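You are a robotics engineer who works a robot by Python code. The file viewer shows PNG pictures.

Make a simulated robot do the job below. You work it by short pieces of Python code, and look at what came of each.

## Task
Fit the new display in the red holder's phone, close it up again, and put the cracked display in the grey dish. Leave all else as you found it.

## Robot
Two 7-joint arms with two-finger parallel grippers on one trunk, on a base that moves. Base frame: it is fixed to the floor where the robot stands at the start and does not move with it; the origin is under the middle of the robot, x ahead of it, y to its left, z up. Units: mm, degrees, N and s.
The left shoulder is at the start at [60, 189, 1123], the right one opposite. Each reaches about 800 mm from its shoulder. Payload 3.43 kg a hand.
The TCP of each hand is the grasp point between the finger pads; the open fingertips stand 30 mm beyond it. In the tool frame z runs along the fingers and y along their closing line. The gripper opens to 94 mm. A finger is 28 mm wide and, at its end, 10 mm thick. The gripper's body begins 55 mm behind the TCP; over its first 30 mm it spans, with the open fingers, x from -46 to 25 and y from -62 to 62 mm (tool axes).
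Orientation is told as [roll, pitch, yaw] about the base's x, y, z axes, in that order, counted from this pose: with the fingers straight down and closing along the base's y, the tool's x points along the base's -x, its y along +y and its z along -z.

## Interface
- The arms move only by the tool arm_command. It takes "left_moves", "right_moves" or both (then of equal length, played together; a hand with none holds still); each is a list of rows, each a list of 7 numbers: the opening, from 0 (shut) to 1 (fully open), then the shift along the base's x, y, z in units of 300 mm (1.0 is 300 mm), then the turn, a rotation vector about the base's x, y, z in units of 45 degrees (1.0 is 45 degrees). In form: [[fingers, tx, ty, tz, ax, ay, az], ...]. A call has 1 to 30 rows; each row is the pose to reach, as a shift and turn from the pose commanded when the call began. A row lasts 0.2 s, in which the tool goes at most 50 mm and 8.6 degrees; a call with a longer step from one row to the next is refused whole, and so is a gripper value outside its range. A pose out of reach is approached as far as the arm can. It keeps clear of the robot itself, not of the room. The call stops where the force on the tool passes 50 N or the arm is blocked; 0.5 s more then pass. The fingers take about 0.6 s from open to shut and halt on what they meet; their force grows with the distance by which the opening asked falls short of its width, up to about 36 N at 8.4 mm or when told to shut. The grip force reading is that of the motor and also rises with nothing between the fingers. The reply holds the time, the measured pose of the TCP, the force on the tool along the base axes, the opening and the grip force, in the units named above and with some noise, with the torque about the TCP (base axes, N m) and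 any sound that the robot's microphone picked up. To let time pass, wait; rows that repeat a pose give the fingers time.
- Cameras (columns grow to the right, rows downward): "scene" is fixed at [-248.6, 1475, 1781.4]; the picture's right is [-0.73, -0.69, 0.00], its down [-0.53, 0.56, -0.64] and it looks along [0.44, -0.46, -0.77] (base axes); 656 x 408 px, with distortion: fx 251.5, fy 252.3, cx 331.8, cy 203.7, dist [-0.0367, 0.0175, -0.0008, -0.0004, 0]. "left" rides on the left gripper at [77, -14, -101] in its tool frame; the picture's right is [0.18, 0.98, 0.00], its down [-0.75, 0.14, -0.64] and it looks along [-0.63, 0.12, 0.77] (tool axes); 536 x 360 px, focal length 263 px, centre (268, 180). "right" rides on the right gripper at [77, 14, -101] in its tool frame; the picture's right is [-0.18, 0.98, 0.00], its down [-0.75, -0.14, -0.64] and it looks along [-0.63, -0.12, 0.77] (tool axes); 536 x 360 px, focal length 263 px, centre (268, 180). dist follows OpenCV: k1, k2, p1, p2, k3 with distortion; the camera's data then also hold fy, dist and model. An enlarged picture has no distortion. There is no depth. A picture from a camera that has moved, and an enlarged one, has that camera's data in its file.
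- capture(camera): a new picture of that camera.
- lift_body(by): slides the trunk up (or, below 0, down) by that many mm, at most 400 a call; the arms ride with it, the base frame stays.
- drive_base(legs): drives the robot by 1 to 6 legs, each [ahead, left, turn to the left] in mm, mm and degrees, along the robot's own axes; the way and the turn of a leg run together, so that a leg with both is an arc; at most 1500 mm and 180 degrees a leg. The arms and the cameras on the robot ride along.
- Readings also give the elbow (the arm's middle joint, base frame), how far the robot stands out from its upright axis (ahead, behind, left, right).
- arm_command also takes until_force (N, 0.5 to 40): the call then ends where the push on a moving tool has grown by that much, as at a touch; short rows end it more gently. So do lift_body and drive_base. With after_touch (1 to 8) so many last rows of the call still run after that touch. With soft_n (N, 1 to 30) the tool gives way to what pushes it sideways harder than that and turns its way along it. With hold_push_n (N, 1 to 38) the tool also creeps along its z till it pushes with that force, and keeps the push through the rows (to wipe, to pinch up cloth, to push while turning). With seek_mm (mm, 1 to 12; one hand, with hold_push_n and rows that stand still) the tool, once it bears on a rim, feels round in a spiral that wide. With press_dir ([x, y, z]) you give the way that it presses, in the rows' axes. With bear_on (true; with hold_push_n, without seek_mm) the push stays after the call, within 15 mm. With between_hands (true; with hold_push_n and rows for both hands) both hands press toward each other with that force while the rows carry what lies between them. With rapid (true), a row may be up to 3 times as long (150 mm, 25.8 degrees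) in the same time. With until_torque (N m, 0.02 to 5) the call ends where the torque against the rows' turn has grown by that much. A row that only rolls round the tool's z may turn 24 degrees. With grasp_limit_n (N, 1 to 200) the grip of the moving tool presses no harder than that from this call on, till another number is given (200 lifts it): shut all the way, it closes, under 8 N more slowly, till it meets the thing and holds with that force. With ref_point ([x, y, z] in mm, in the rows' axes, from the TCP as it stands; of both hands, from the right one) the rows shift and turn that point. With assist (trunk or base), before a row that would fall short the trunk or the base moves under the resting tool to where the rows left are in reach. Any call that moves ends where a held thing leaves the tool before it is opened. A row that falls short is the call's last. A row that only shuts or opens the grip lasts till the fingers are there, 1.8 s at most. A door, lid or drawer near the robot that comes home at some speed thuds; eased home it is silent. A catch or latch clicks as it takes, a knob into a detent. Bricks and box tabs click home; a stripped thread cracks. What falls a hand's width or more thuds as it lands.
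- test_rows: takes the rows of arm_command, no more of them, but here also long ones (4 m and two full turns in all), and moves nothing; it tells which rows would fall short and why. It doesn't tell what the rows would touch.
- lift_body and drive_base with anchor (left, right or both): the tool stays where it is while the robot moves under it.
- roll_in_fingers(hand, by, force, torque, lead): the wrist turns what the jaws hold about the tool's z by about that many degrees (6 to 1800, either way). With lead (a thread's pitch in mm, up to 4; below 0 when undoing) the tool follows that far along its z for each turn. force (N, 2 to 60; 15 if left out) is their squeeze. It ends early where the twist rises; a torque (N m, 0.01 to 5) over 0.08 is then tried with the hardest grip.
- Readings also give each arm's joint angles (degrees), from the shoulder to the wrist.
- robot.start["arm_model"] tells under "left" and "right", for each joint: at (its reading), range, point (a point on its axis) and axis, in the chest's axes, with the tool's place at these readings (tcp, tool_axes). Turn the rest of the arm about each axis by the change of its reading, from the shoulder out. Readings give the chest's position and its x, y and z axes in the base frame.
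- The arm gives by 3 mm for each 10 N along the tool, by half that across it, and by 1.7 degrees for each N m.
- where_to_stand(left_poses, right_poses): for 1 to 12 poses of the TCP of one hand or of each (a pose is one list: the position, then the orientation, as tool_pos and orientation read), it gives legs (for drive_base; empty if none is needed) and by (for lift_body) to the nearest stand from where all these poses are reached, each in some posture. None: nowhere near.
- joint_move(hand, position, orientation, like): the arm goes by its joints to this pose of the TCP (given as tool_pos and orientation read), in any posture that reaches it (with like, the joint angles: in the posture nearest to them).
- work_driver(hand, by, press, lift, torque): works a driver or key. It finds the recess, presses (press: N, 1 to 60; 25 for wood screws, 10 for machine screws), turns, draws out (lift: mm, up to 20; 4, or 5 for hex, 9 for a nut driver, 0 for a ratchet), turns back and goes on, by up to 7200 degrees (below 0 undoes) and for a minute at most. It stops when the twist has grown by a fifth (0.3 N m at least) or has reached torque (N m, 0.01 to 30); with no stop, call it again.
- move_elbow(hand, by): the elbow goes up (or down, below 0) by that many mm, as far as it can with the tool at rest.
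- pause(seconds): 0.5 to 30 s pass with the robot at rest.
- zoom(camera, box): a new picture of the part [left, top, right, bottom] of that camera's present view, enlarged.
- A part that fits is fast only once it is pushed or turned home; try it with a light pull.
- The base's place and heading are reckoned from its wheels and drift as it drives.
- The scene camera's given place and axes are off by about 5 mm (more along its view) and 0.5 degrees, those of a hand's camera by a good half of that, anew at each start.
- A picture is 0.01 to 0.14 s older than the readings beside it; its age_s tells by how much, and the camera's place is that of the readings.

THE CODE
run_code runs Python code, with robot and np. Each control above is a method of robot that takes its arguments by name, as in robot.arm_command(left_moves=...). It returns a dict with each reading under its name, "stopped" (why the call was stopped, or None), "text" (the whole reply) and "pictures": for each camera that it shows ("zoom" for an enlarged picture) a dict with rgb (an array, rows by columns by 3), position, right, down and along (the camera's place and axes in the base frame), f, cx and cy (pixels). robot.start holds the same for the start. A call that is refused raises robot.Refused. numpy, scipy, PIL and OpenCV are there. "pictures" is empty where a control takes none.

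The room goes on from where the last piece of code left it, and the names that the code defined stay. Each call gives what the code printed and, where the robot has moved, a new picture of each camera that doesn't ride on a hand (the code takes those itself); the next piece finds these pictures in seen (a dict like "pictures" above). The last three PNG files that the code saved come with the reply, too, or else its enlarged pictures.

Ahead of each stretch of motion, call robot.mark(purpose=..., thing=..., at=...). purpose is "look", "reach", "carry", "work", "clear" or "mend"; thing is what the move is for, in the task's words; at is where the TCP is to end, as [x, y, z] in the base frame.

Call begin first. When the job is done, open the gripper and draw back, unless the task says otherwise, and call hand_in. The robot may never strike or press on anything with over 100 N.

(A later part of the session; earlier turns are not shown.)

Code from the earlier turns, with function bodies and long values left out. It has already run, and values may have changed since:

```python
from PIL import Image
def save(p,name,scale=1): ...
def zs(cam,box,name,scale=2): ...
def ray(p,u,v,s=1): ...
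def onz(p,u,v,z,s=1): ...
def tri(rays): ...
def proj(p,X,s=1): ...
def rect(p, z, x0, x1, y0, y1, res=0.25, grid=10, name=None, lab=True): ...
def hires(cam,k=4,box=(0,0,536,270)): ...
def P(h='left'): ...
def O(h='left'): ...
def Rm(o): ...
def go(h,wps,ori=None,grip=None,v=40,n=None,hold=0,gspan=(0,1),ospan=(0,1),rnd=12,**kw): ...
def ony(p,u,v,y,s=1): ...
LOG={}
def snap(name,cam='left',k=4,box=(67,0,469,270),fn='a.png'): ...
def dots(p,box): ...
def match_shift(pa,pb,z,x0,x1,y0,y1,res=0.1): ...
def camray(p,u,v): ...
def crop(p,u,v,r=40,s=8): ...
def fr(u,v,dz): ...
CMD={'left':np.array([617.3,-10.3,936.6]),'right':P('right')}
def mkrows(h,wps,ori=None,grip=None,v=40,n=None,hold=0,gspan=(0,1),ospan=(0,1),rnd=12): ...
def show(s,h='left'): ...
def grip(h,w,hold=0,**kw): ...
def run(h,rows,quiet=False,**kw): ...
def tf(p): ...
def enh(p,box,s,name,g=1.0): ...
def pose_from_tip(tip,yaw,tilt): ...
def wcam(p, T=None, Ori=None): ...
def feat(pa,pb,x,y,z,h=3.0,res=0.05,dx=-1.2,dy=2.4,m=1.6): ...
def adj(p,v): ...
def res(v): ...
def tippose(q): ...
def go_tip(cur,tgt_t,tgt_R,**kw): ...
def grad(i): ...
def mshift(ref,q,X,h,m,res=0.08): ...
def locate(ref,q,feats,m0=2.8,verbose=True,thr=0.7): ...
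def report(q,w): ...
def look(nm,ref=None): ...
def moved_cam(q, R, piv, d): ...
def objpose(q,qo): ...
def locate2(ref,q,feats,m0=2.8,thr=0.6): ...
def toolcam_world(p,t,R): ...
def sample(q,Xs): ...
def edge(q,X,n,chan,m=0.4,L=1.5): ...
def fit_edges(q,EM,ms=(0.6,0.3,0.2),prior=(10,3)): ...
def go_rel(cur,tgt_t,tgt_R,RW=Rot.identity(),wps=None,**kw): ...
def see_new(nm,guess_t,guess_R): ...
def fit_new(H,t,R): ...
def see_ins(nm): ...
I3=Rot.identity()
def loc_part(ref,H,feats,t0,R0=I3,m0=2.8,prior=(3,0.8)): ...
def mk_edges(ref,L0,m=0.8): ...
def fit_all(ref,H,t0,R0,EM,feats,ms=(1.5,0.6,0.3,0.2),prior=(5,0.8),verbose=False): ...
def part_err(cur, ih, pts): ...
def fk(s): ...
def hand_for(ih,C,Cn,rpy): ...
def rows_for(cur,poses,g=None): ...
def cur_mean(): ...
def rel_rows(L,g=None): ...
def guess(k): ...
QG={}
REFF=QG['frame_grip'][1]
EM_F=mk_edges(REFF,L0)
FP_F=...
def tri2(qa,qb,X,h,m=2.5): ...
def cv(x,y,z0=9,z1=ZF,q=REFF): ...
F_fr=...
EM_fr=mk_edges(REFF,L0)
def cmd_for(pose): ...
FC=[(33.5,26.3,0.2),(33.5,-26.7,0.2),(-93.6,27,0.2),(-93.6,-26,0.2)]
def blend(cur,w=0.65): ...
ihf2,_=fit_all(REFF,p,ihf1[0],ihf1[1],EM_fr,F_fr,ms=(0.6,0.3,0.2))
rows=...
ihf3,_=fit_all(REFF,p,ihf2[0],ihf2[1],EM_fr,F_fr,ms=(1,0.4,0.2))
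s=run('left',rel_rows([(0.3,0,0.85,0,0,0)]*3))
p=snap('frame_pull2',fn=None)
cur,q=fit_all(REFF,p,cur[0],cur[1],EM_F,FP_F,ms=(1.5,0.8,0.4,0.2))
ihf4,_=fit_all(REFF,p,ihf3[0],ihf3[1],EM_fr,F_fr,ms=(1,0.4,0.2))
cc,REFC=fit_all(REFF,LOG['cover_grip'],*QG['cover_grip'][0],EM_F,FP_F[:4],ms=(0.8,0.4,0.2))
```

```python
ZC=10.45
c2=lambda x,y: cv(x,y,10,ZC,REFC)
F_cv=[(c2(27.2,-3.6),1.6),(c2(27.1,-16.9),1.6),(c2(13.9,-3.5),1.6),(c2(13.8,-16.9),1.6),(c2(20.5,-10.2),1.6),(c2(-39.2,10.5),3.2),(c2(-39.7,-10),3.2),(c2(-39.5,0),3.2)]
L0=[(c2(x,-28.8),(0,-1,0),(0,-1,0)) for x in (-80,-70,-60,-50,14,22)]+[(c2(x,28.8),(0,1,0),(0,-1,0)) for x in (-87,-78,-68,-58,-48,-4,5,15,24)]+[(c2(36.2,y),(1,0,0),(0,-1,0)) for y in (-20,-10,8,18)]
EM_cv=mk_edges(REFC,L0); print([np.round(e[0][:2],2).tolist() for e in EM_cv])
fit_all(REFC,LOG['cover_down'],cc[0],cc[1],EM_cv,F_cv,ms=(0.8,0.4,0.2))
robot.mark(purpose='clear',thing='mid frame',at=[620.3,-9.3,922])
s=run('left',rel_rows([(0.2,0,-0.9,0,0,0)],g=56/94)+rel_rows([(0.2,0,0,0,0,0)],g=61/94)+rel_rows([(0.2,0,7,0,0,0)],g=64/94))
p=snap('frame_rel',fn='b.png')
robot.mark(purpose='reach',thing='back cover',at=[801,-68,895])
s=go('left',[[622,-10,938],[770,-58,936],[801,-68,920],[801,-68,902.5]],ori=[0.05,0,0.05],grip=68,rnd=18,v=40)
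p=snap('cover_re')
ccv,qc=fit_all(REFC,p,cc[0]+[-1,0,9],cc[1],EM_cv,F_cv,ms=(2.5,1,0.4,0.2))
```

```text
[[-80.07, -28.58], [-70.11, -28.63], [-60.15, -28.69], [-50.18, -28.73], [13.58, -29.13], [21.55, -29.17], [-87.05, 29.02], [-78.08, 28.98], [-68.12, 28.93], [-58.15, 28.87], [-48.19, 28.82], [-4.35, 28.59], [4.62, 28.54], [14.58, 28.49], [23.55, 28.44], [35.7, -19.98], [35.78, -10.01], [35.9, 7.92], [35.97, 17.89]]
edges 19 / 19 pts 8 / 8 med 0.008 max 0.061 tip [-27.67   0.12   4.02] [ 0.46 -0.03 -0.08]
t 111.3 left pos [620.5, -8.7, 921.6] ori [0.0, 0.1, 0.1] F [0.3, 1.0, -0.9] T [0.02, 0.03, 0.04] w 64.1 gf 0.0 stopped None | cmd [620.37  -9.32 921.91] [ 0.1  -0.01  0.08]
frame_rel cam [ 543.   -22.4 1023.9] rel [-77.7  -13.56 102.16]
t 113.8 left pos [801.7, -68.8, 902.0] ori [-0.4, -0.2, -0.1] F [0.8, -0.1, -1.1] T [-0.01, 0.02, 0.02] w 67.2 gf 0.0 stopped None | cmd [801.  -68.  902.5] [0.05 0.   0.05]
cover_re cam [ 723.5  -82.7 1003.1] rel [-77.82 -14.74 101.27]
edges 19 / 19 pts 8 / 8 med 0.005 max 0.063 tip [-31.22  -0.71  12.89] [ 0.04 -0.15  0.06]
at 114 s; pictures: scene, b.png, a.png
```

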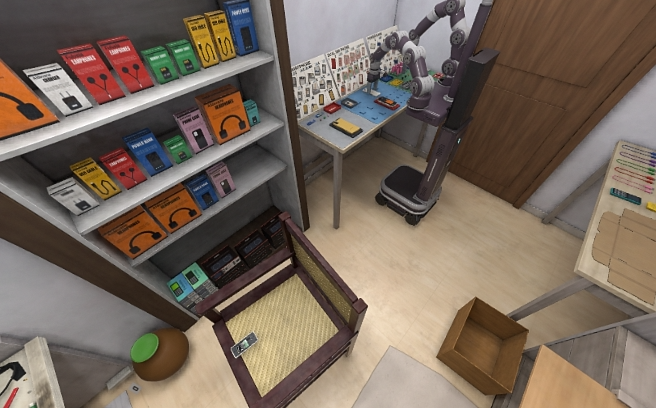

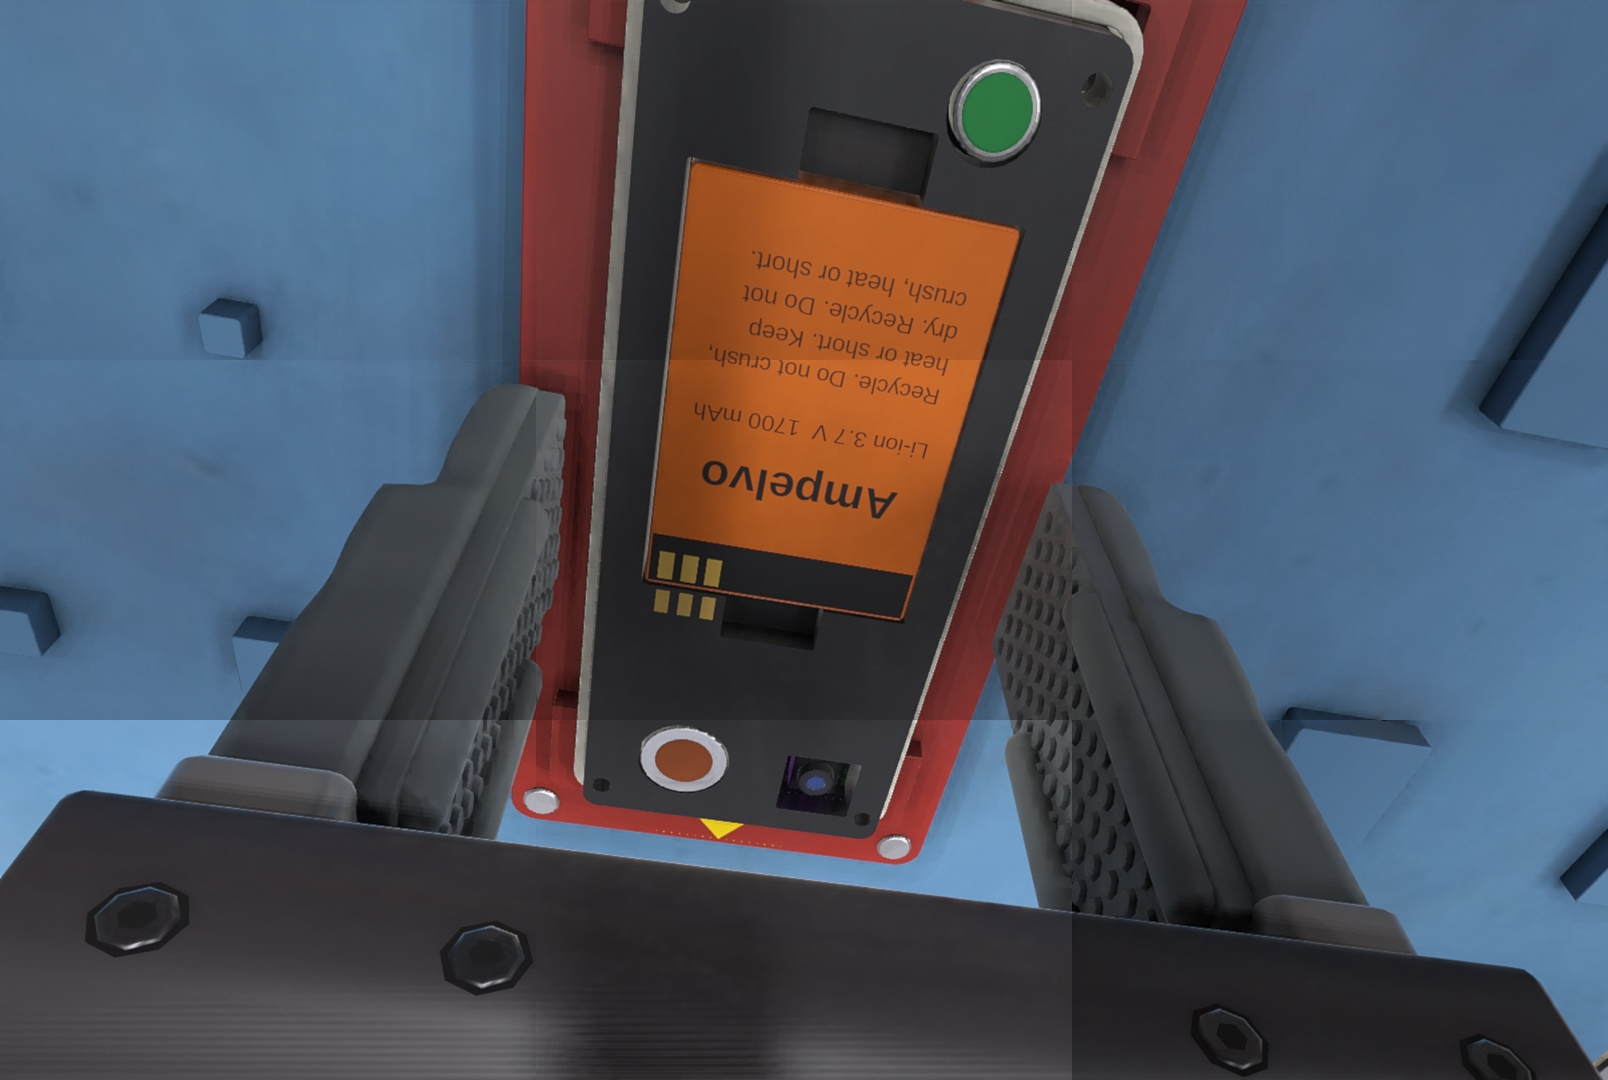

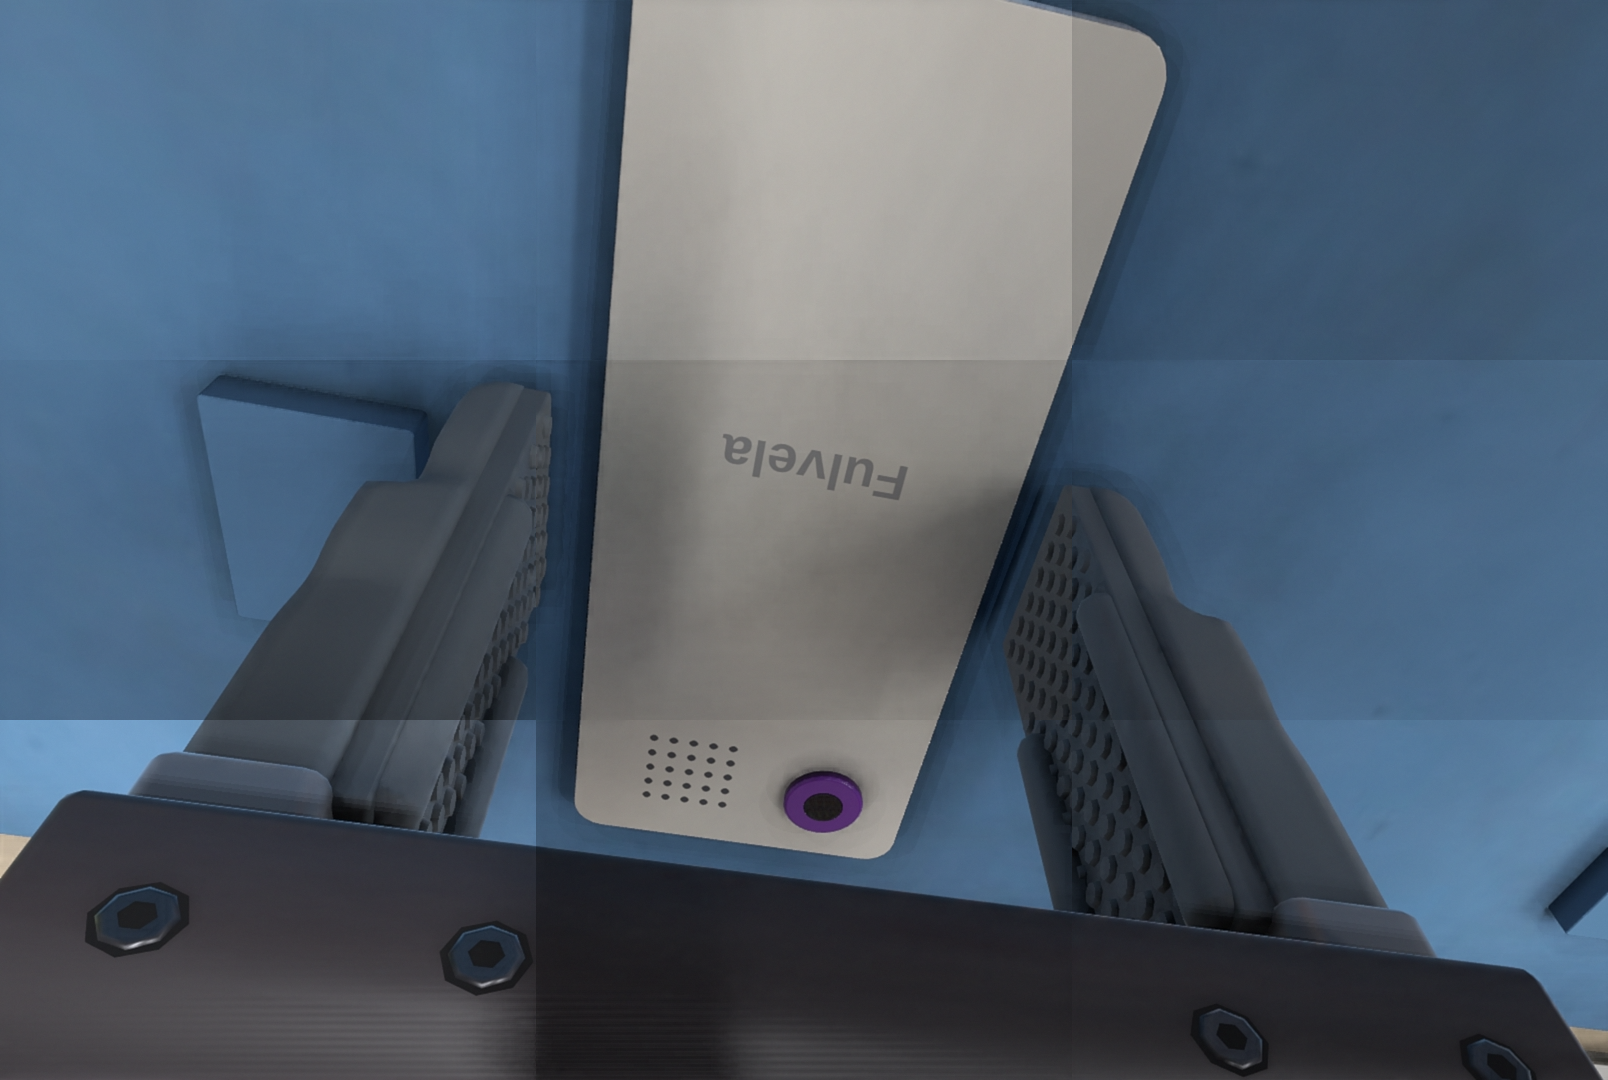

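```python
c_,q_=fit_all(REFF,LOG['frame_rel'],(-29,0,13),I3,EM_fr,F_fr,ms=(2,1,0.4,0.2))
for nm,X,h in [('batt contacts',cv(-18.2,-13.6),3),('batt A',cv(-33.5,11),3),('batt text',cv(-62,10),3),('batt text',cv(-62,-9),3),('speaker',cv(19.6,-10.3),5.5),('green',cv(-83,13.1),4.4),('camera',cv(20.8,13.3),2.2)]:
    print(nm,mshift(REFF,q_,X,h,1.5))
e=CMD['left']+np.array([1.3,0.6,-7.5])
rows=mkrows('left',[e],ori=[0.25,0.05,-0.05],grip=62,n=3)
rows.append([0.0]+rows[-1][1:]); rows.append(rows[-1]); rows.append(rows[-1])
s=run('left',rows,grasp_limit_n=30)
p=snap('cover_g2')
ihc,qc=fit_all(REFC,p,(-29.8,0,5.4),cc[1],EM_cv,F_cv,ms=(2,1,0.4,0.2))
```

```text
edges 19 / 19 pts 7 / 8 med 0.008 max 0.12 tip [-29.86   0.52  12.83] [ 0.39  0.04 -0.03]
batt contacts (array([0.01, 0.  , 0.  ]), np.float32(0.9779939))
batt A (array([0., 0., 0.]), np.float32(0.9927852))
batt text (array([-0., -0.,  0.]), np.float32(0.9739072))
batt text (array([-0., -0.,  0.]), np.float32(0.9769605))
speaker (array([0.29, 0.04, 0.  ]), np.float32(0.9747779))
green (array([-0.21,  0.27,  0.  ]), np.float32(0.8642471))
camera (array([ 0.44, -0.27,  0.  ]), np.float32(0.8762086))
t 115.5 left pos [803.6, -67.3, 894.4] ori [0.1, -0.2, -0.4] F [0.0, -0.4, -0.3] T [0.01, 0.02, 0.02] w 57.4 gf 27.0 stopped None | cmd [802.3 -67.4 895. ] [ 0.25  0.05 -0.05]
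cover_g2 cam [724.7 -80.8 997.2] rel [-78.44 -13.87 103.1 ]
edges 19 / 19 pts 8 / 8 med 0.007 max 0.076 tip [-30.11   0.12   5.47] [ 0.39 -0.21 -0.17]
at 116 s; pictures: scene, a.png
```

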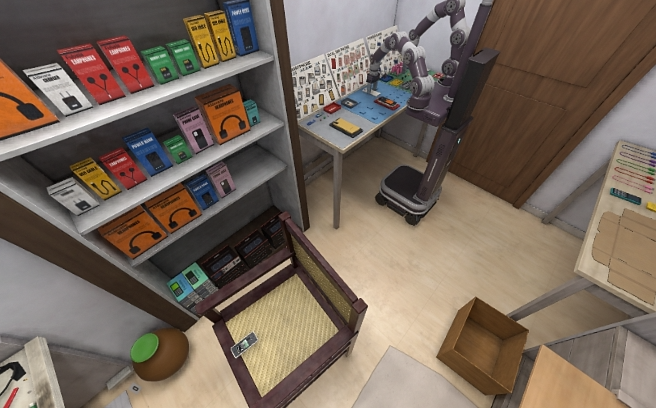

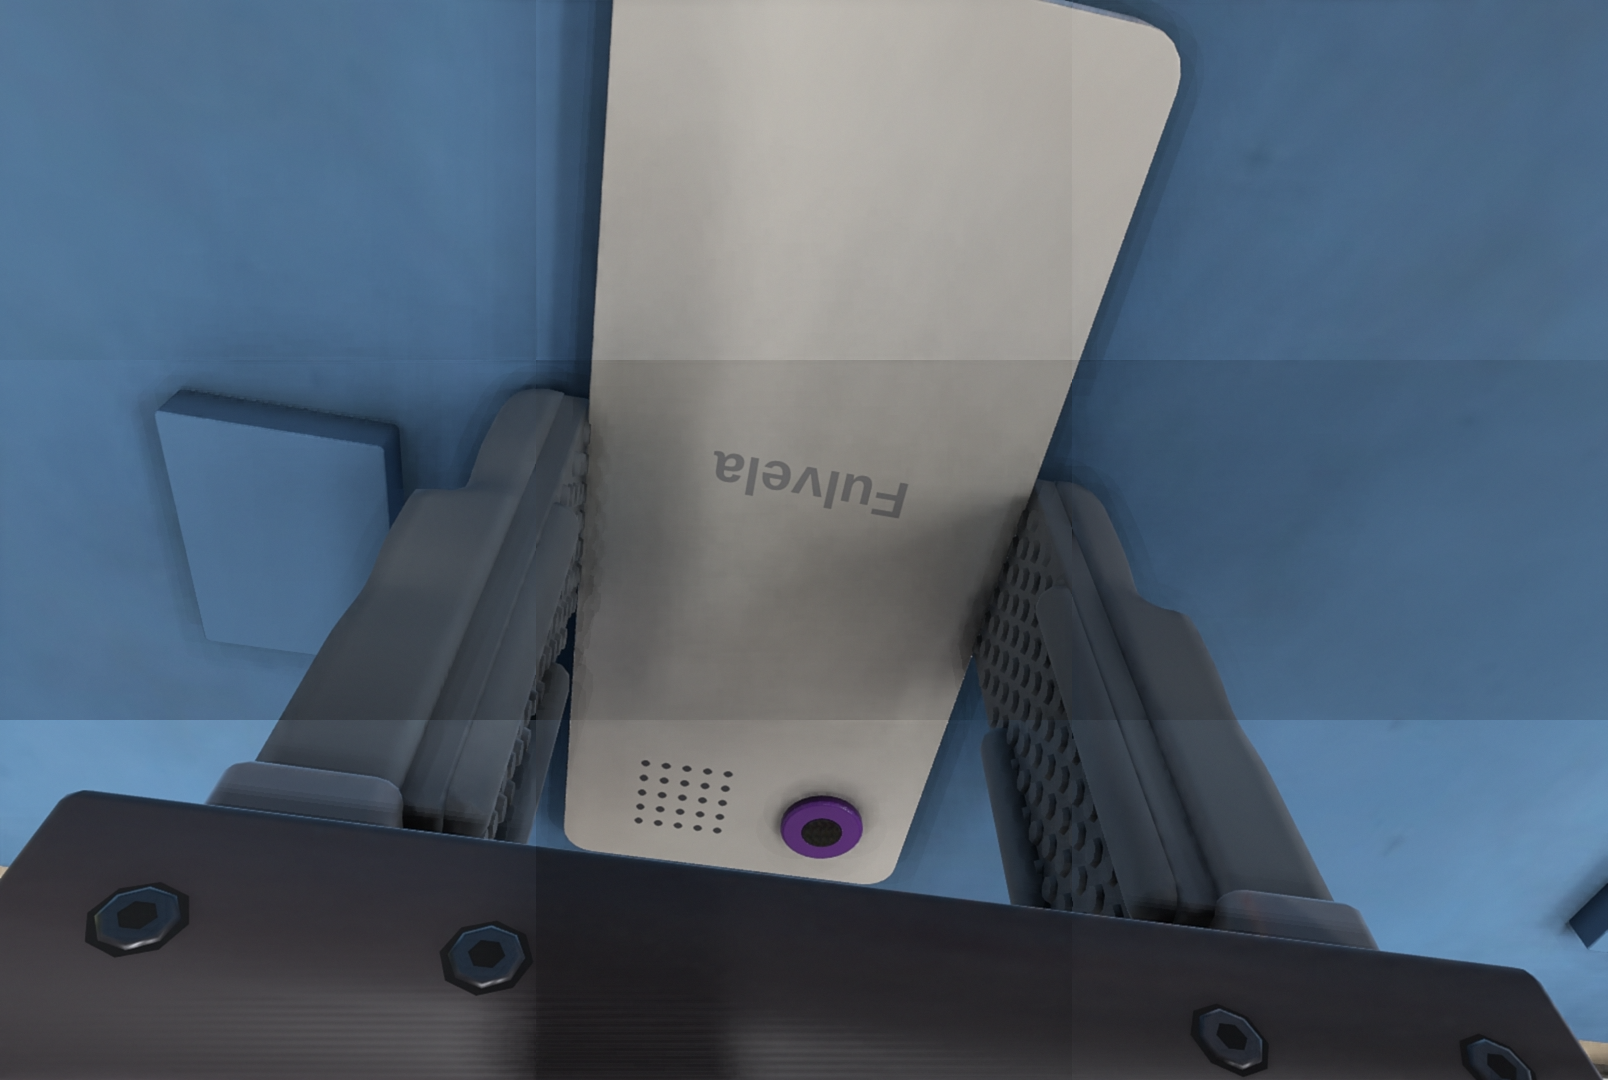

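```python
OFF=np.array([649.3,-9.45,908.7]); OOFF=np.array([0.15,-0.06,-0.15])
Cc=np.array([33.75,-26.95,3.4])
HP=hand_for(ihc,Cc,(Cc[0]+1.1,Cc[1]-1.1,11.2),(2.6,1.4,0))
e,o=cmd_for(HP); print(e,o)
robot.mark(purpose='carry',thing='back cover',at=[619.2,-9.5,914.2])
s=go('left',[[802,-67.4,922],[772,-58,942],[650,-20,944],[e[0],e[1],941],e],ori=o,rnd=14,v=38,ospan=(0.2,0.9))
p=snap('cover_in1')
cur,q=fit_all(REFF,p,HP[0],HP[1],EM_F,FP_F[:4],ms=(2,1,0.4,0.2))
ihc1,_=fit_all(REFC,p,ihc[0],ihc[1],EM_cv,F_cv,ms=(0.6,0.3,0.2))
CC=[(33.75,26.5,3.4),(33.75,-26.95,3.4),(-93.8,27.2,3.4),(-93.8,-26.3,3.4)]
part_err(cur,ihc1,CC)
```

```text
[621.01 -12.11 924.71] [ 2.84  1.26 -0.03]
t 118.0 left pos [621.8, -11.6, 923.9] ori [2.8, 1.2, -0.2] F [0.1, 0.6, 0.7] T [0.02, -0.01, 0.01] w 57.4 gf 27.3 stopped None | cmd [621.01 -12.11 924.71] [ 2.84  1.26 -0.03]
cover_in1 cam [ 546.   -30.6 1025.1] rel [-77.84 -14.38 100.41]
edges 12 / 12 pts 3 / 4 med 0.02 max 0.062 tip [-29.55  -1.09  14.4 ] [ 3.17  1.35 -0.25]
edges 19 / 19 pts 8 / 8 med 0.007 max 0.081 tip [-30.04   0.13   5.39] [ 0.41 -0.26 -0.17]
[33.75 26.5   3.4 ] -> [ 0.47 -1.23  8.5 ]
[ 33.75 -26.95   3.4 ] -> [ 0.34 -1.17  5.92]
[-93.8  27.2   3.4] -> [ 0.52 -1.09 12.09]
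[-93.8 -26.3   3.4] -> [ 0.39 -1.02  9.51]
at 118 s; pictures: scene, a.png
```

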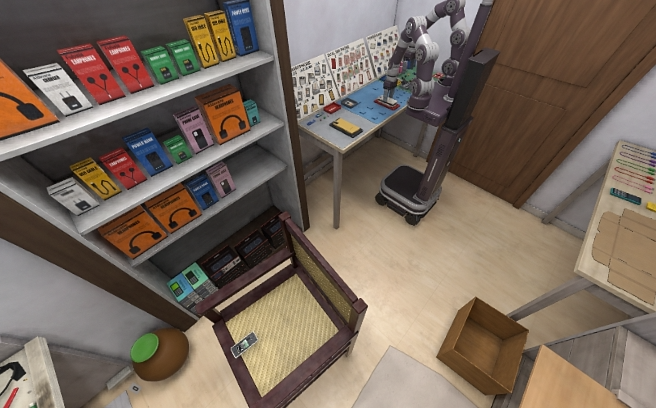

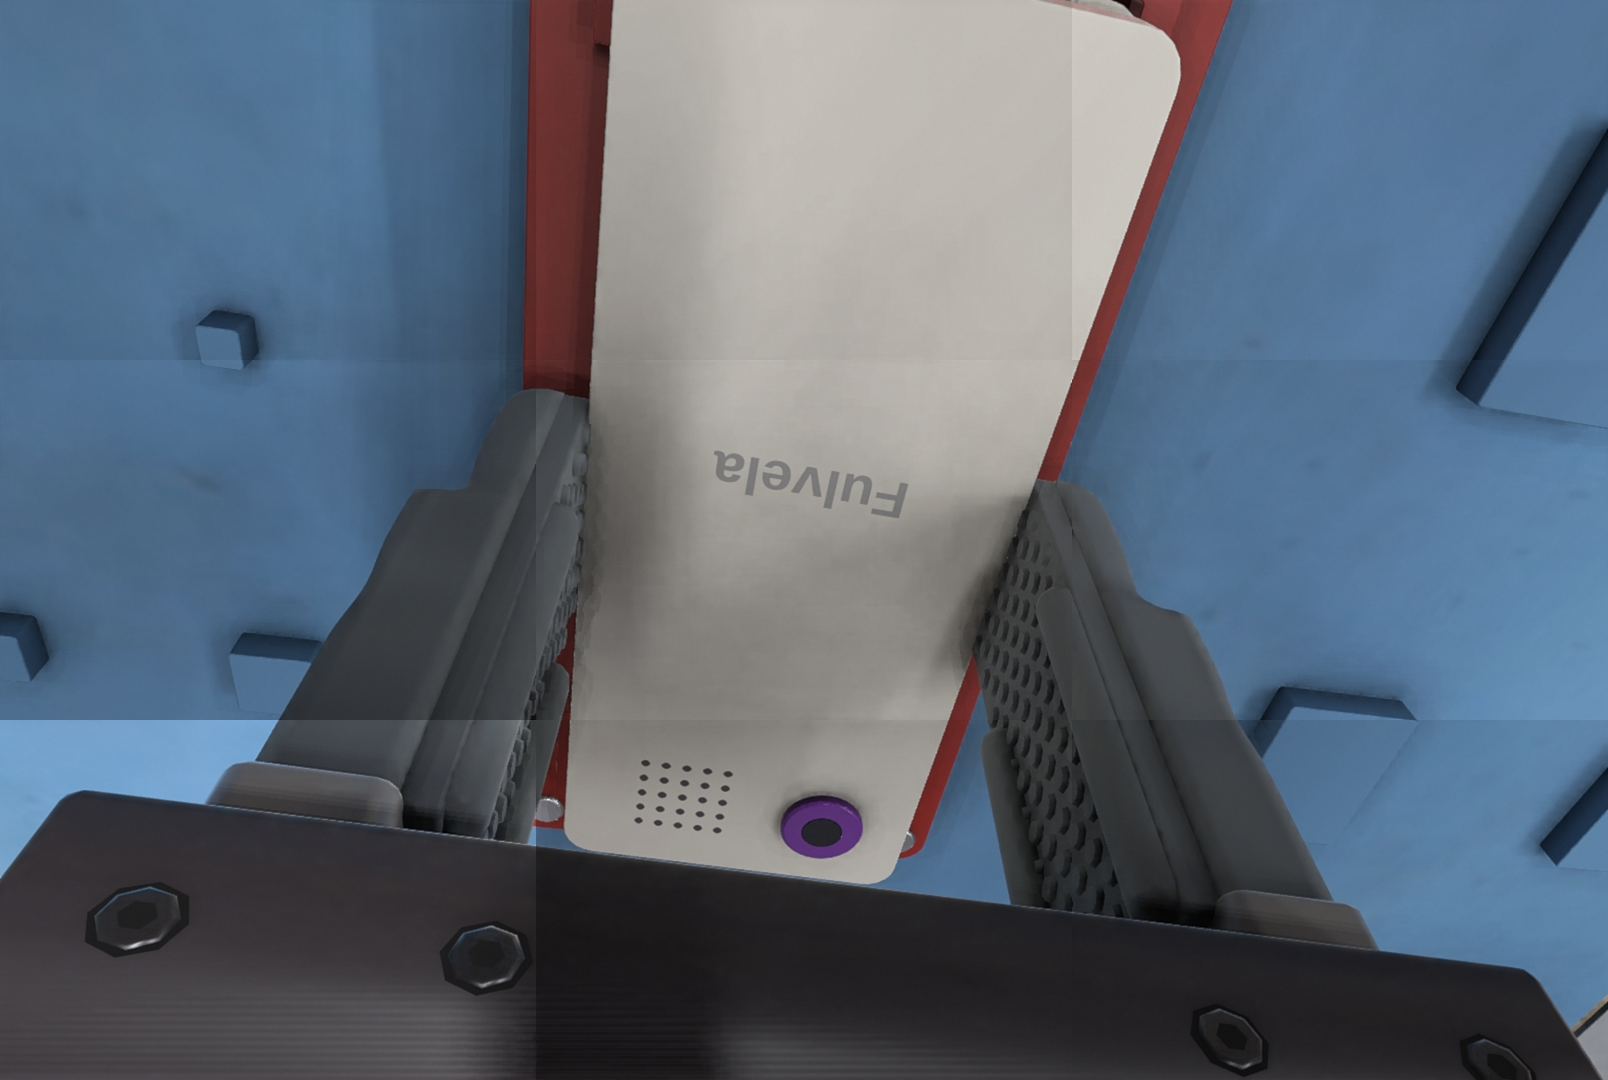

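```python
cb=blend(cur,0.7)
SEQ=[((1.3,-1.2,9.3),(2.7,1.5)),((1.2,-1.1,7.6),(2.6,1.4)),((0.9,-0.9,6.6),(2.6,1.4)),((0,0,6.5),(2.6,1.4)),((-0.8,0.8,6.5),(2.4,1.3)),
     ((-0.8,0.8,6.4),(1.6,1.0)),((-0.75,0.75,6.2),(0.8,0.65)),((-0.55,0.55,5.9),(0.1,0.3)),((-0.2,0.2,5.2),(0.0,0.05))]
PB=[hand_for(ihc1,Cc,(Cc[0]+a[0],Cc[1]+a[1],a[2]),(b[0],b[1],0)) for a,b in SEQ]
rows=rows_for(cb,PB); print(np.round(np.array(rows)[:,1:4]*300,2),np.round(np.array(rows)[:,4:]*45,2))
s=run('left',rows)
p=snap('cover_in2')
cur,q=fit_all(REFF,p,PB[-1][0],PB[-1][1],EM_F,FP_F[:4],ms=(2,1,0.4,0.2))
ihc2,_=fit_all(REFC,p,ihc1[0],ihc1[1],EM_cv,F_cv,ms=(0.8,0.3,0.2))
part_err(cur,ihc2,CC)
```

```text
[[ 0.7  -0.09 -0.66]
 [ 0.54  0.06 -2.52]
 [ 0.24  0.26 -3.52]
 [-0.66  1.16 -3.62]
 [-1.53  2.08 -3.81]
 [-1.71  2.54 -4.6 ]
 [-1.87  2.94 -5.56]
 [-1.87  3.14 -6.57]
 [-1.66  2.84 -7.6 ]] [[-0.01 -0.06  0.04]
 [-0.11 -0.16  0.05]
 [-0.11 -0.16  0.05]
 [-0.11 -0.16  0.05]
 [-0.31 -0.26  0.05]
 [-1.11 -0.56  0.07]
 [-1.91 -0.9   0.08]
 [-2.61 -1.25  0.09]
 [-2.71 -1.5   0.08]]
t 120.0 left pos [619.2, -9.1, 917.5] ori [0.0, -0.3, -0.3] F [0.3, -0.2, 0.1] T [-0.01, 0.02, -0.01] w 57.4 gf 28.2 stopped None | cmd [619.35  -9.27 917.11] [ 0.13 -0.24  0.03]
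cover_in2 cam [ 540.8  -22.8 1017.9] rel [-77.8  -14.11 100.81]
edges 12 / 12 pts 3 / 4 med 0.011 max 0.043 tip [-30.37   0.25   7.9 ] [ 0.43 -0.16 -0.22]
edges 19 / 19 pts 8 / 8 med 0.011 max 0.08 tip [-30.03   0.13   5.38] [ 0.38 -0.26 -0.17]
[33.75 26.5   3.4 ] -> [-0.32  0.07  2.44]
[ 33.75 -26.95   3.4 ] -> [-0.37  0.07  2.39]
[-93.8  27.2   3.4] -> [-0.32  0.18  2.65]
[-93.8 -26.3   3.4] -> [-0.37  0.18  2.61]
at 120 s; pictures: scene, a.png
```

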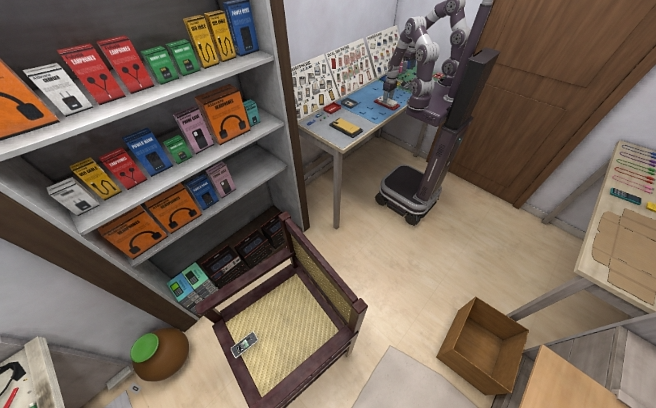

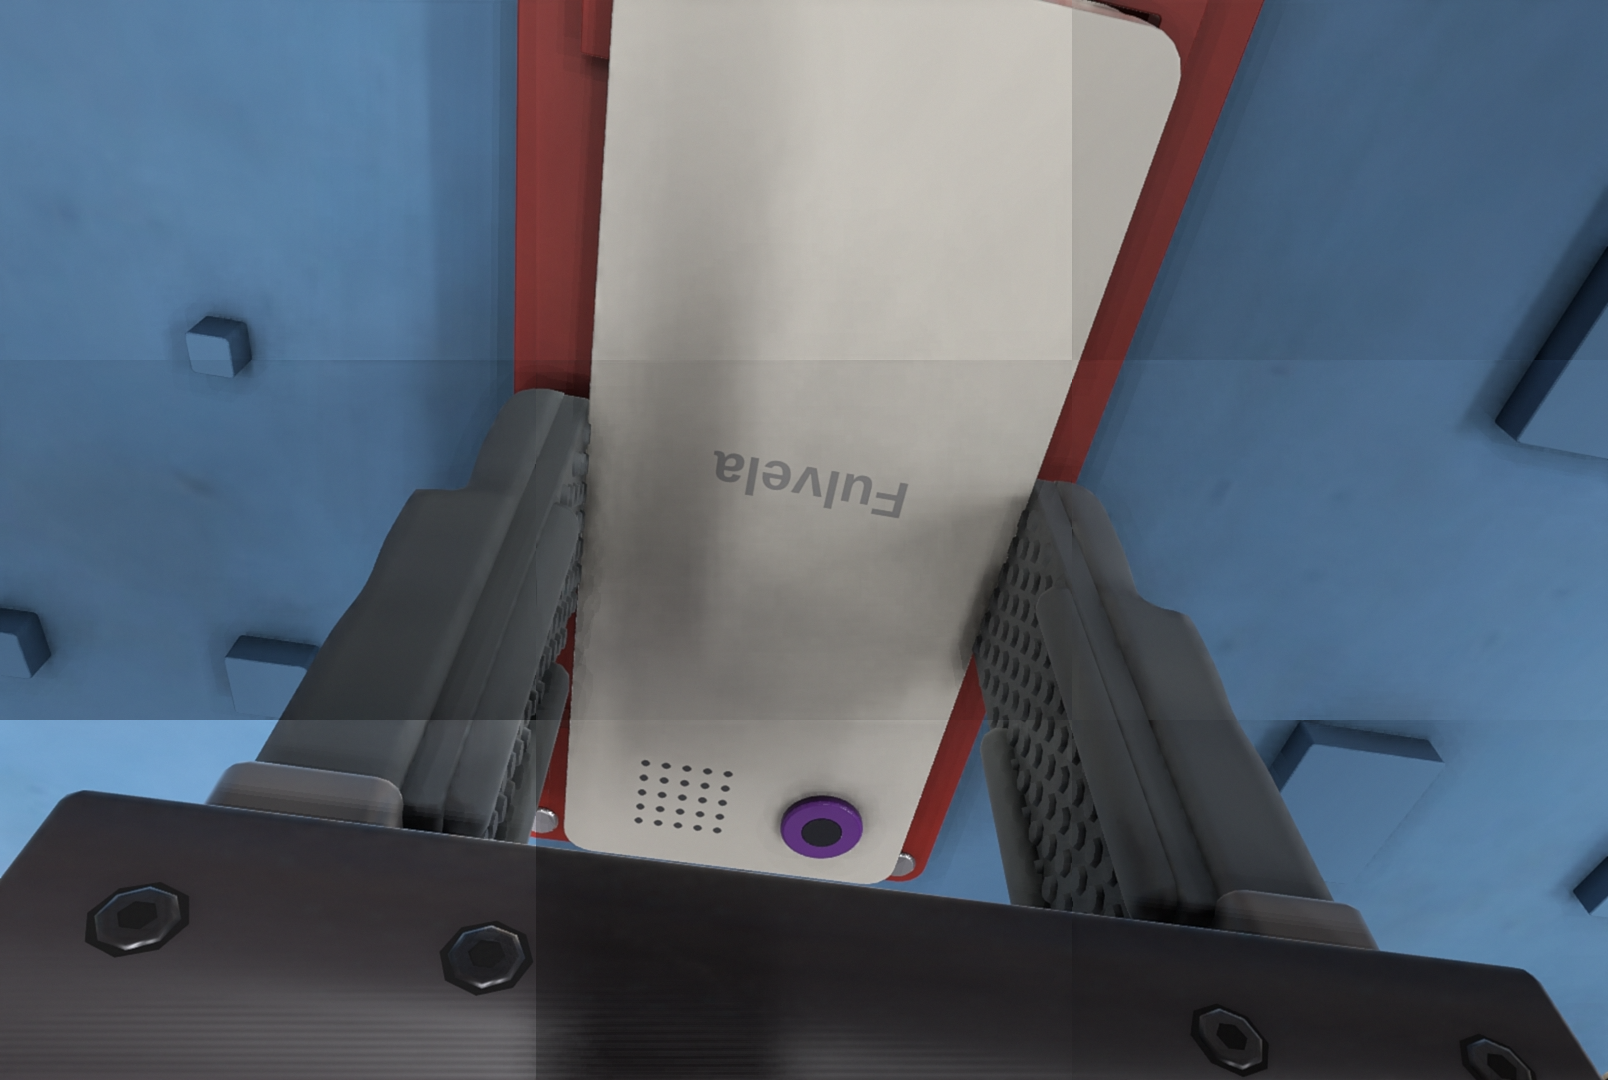

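```python
robot.mark(purpose='work',thing='back cover',at=[619.7,-9.4,914.5])
rows=rel_rows([(0.3,-0.1,-1.5,0,0,0),(0.4,-0.1,-3.2,0,0,0),(0.4,-0.1,-5.2,0,0,0),(0.4,-0.1,-7.2,0,0,0),(0.4,-0.1,-8.4,0,0,0)])
s=run('left',rows)
p=snap('cover_in3')
cur,q=fit_all(REFF,p,cur[0]-[0,0,2.2],cur[1],EM_F,FP_F[:4],ms=(2,1,0.4,0.2))
ihc3,_=fit_all(REFC,p,ihc2[0],ihc2[1],EM_cv,F_cv,ms=(1.0,0.4,0.2))
part_err(cur,ihc3,CC)
```

```text
t 121.1 left pos [620.8, -8.5, 914.0] ori [0.0, -0.3, -0.2] F [0.8, 2.8, 16.7] T [0.06, 0.18, 0.03] w 57.4 gf 27.4 stopped None | cmd [619.75  -9.37 908.71] [ 0.13 -0.24  0.03]
   >> heard: snap
cover_in3 cam [ 542.1  -23.3 1016.2] rel [-78.11 -15.07 102.61]
edges 12 / 12 pts 4 / 4 med 0.012 max 0.103 tip [-30.     0.16   5.33] [ 0.28 -0.21 -0.21]
edges 19 / 19 pts 8 / 8 med 0.008 max 0.057 tip [-30.02   0.13   5.38] [ 0.34 -0.25 -0.18]
[33.75 26.5   3.4 ] -> [ 0.03 -0.01 -0.12]
[ 33.75 -26.95   3.4 ] -> [-0.   -0.01 -0.07]
[-93.8  27.2   3.4] -> [ 0.03  0.07 -0.03]
[-93.8 -26.3   3.4] -> [-0.    0.07  0.02]
at 121 s; pictures: scene, a.png
```

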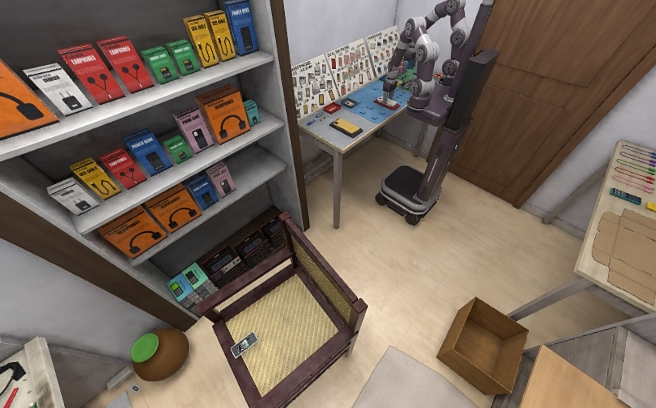

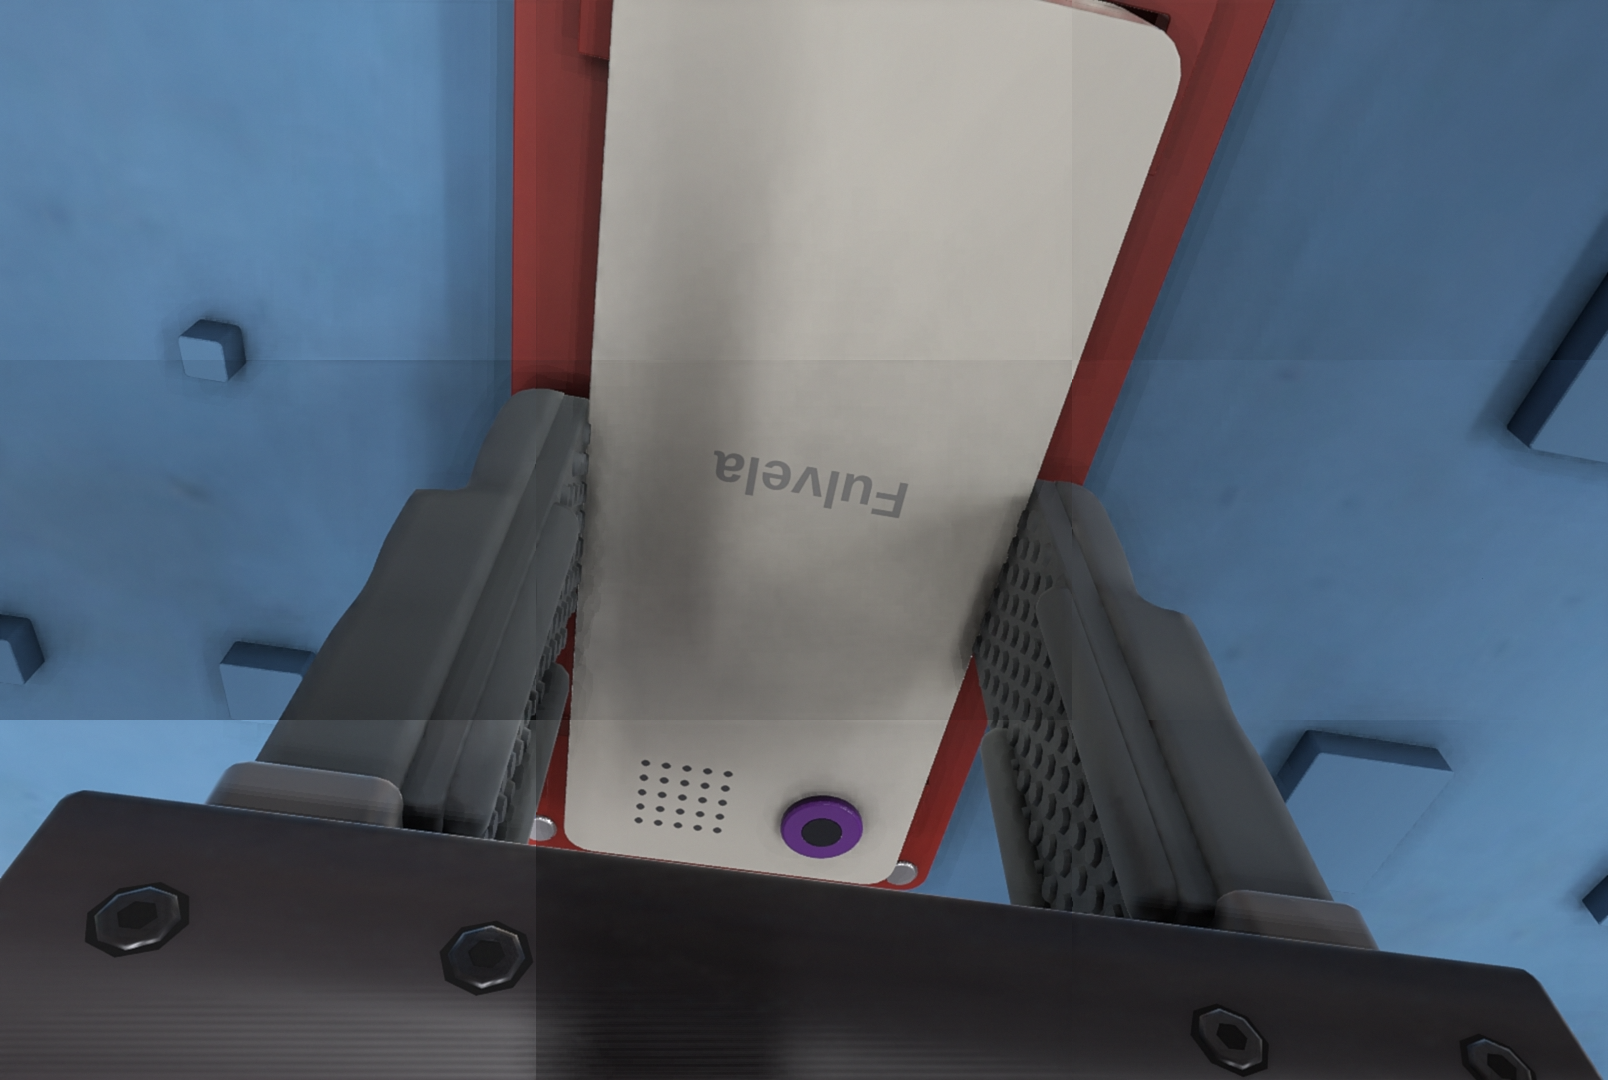

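```python
s=run('left',rel_rows([(0.2,0.2,2.8,0,0,0),(0.3,0.3,5.2,0,0,0),(0.3,0.3,6.2,0,0,0),(0.3,0.3,6.2,0,0,0),(0.3,0.3,6.2,0,0,0)]))
print([l for l in s['text'].split('\n') if ('force' in l and 'left' in l) or 'heard' in l])
p=snap('cover_pull',fn=None)
cur,q=fit_all(REFF,p,cur[0],cur[1],EM_F,FP_F[:4],ms=(1.5,0.8,0.4,0.2))
ihc4,_=fit_all(REFC,p,ihc3[0],ihc3[1],EM_cv,F_cv,ms=(1.0,0.4,0.2))
part_err(cur,ihc4,CC)
print(robot.start['left_tool_pos'],robot.start['left_orientation'])
```

```text
t 122.2 left pos [620.9, -8.5, 914.1] ori [0.0, -0.3, -0.2] F [-0.5, -0.6, 2.4] T [-0.01, 0.05, 0.0] w 57.4 gf 27.8 stopped None | cmd [620.05  -9.07 914.91] [ 0.13 -0.24  0.03]
['left_force: [-0.5, -0.6, 2.4]', 'left_mean force: [-0.86, -0.62, 2.28]', 'left_gripper_force: 27.8']
cover_pull cam [ 542.3  -23.1 1016.3] rel [-78.01 -14.87 102.61]
edges 12 / 12 pts 3 / 4 med 0.017 max 0.034 tip [-30.     0.17   5.38] [ 0.28 -0.17 -0.22]
edges 19 / 19 pts 8 / 8 med 0.008 max 0.052 tip [-30.01   0.13   5.37] [ 0.33 -0.26 -0.18]
[33.75 26.5   3.4 ] -> [ 0.03 -0.02 -0.11]
[ 33.75 -26.95   3.4 ] -> [-0.01 -0.02 -0.07]
[-93.8  27.2   3.4] -> [0.03 0.09 0.09]
[-93.8 -26.3   3.4] -> [-0.01  0.09  0.13]
[415.7, 168.5, 1087.3] [0.0, 0.0, 0.1]
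at 122 s; pictures: scene, 874_zoom.png, 875_zoom.png, 876_zoom.png
```

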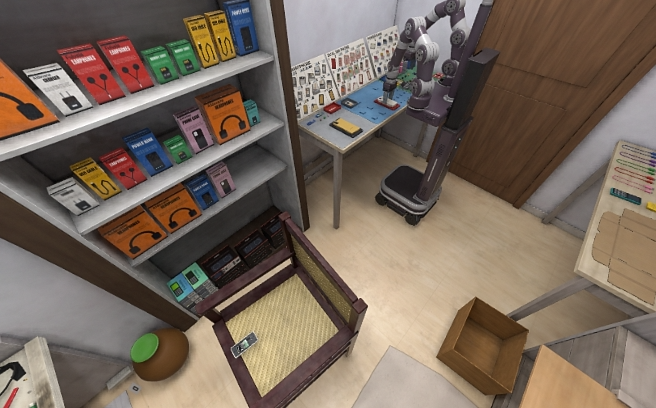

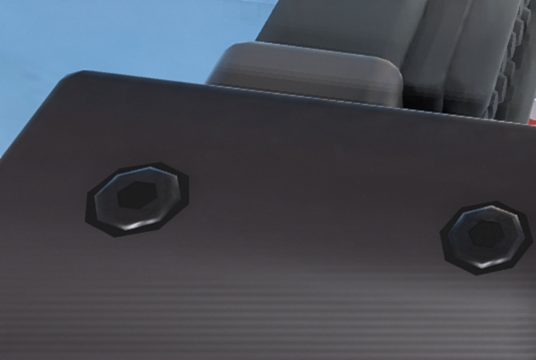

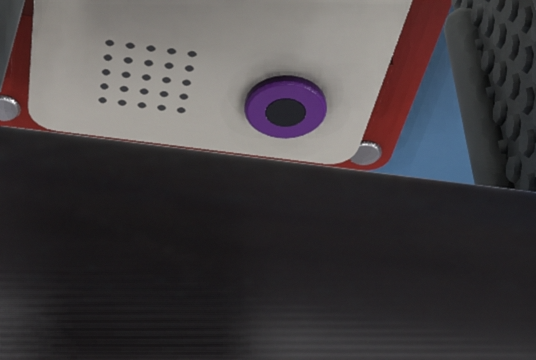

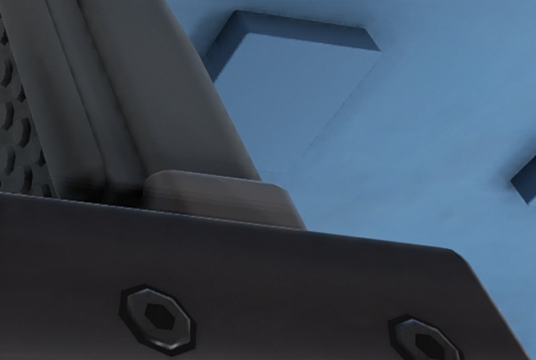

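```python
c0=CMD['left'].copy()
s=run('left',rel_rows([(0,0,0.5,0,0,0),(0,0,1.0,0,0,0),(0,0,1.5,0,0,0),(0,0,1.5,0,0,0),(0,0,1.5,0,0,0)]),until_force=7)
print([l for l in s['text'].split('\n') if ('force' in l and 'left' in l) or 'heard' in l])
p=snap('cover_pull2',fn='a.png')
cur,q=fit_all(REFF,p,cur[0],cur[1],EM_F,FP_F[:4],ms=(1.5,0.8,0.4,0.2))
ihc4,_=fit_all(REFC,p,ihc3[0],ihc3[1],EM_cv,F_cv,ms=(1.0,0.4,0.2))
part_err(cur,ihc4,CC)
```

```text
t 123.4 left pos [620.8, -8.5, 914.1] ori [0.1, -0.3, -0.2] F [1.4, -0.2, -3.7] T [0.01, -0.02, 0.0] w 57.4 gf 27.3 stopped None | cmd [620.05  -9.07 916.41] [ 0.13 -0.24  0.03]
['left_force: [1.4, -0.2, -3.7]', 'left_mean force: [1.25, -0.1, -4.62]', 'left_gripper_force: 27.3']
cover_pull2 cam [ 542.2  -23.2 1016.3] rel [-78.01 -14.8  102.64]
edges 12 / 12 pts 3 / 4 med 0.016 max 0.042 tip [-30.01   0.16   5.41] [ 0.29 -0.2  -0.22]
edges 19 / 19 pts 8 / 8 med 0.008 max 0.05 tip [-30.01   0.13   5.37] [ 0.35 -0.27 -0.17]
[33.75 26.5   3.4 ] -> [ 0.01 -0.02 -0.07]
[ 33.75 -26.95   3.4 ] -> [-0.03 -0.02 -0.01]
[-93.8  27.2   3.4] -> [0.02 0.08 0.09]
[-93.8 -26.3   3.4] -> [-0.03  0.08  0.14]
at 123 s; pictures: scene, a.png
```

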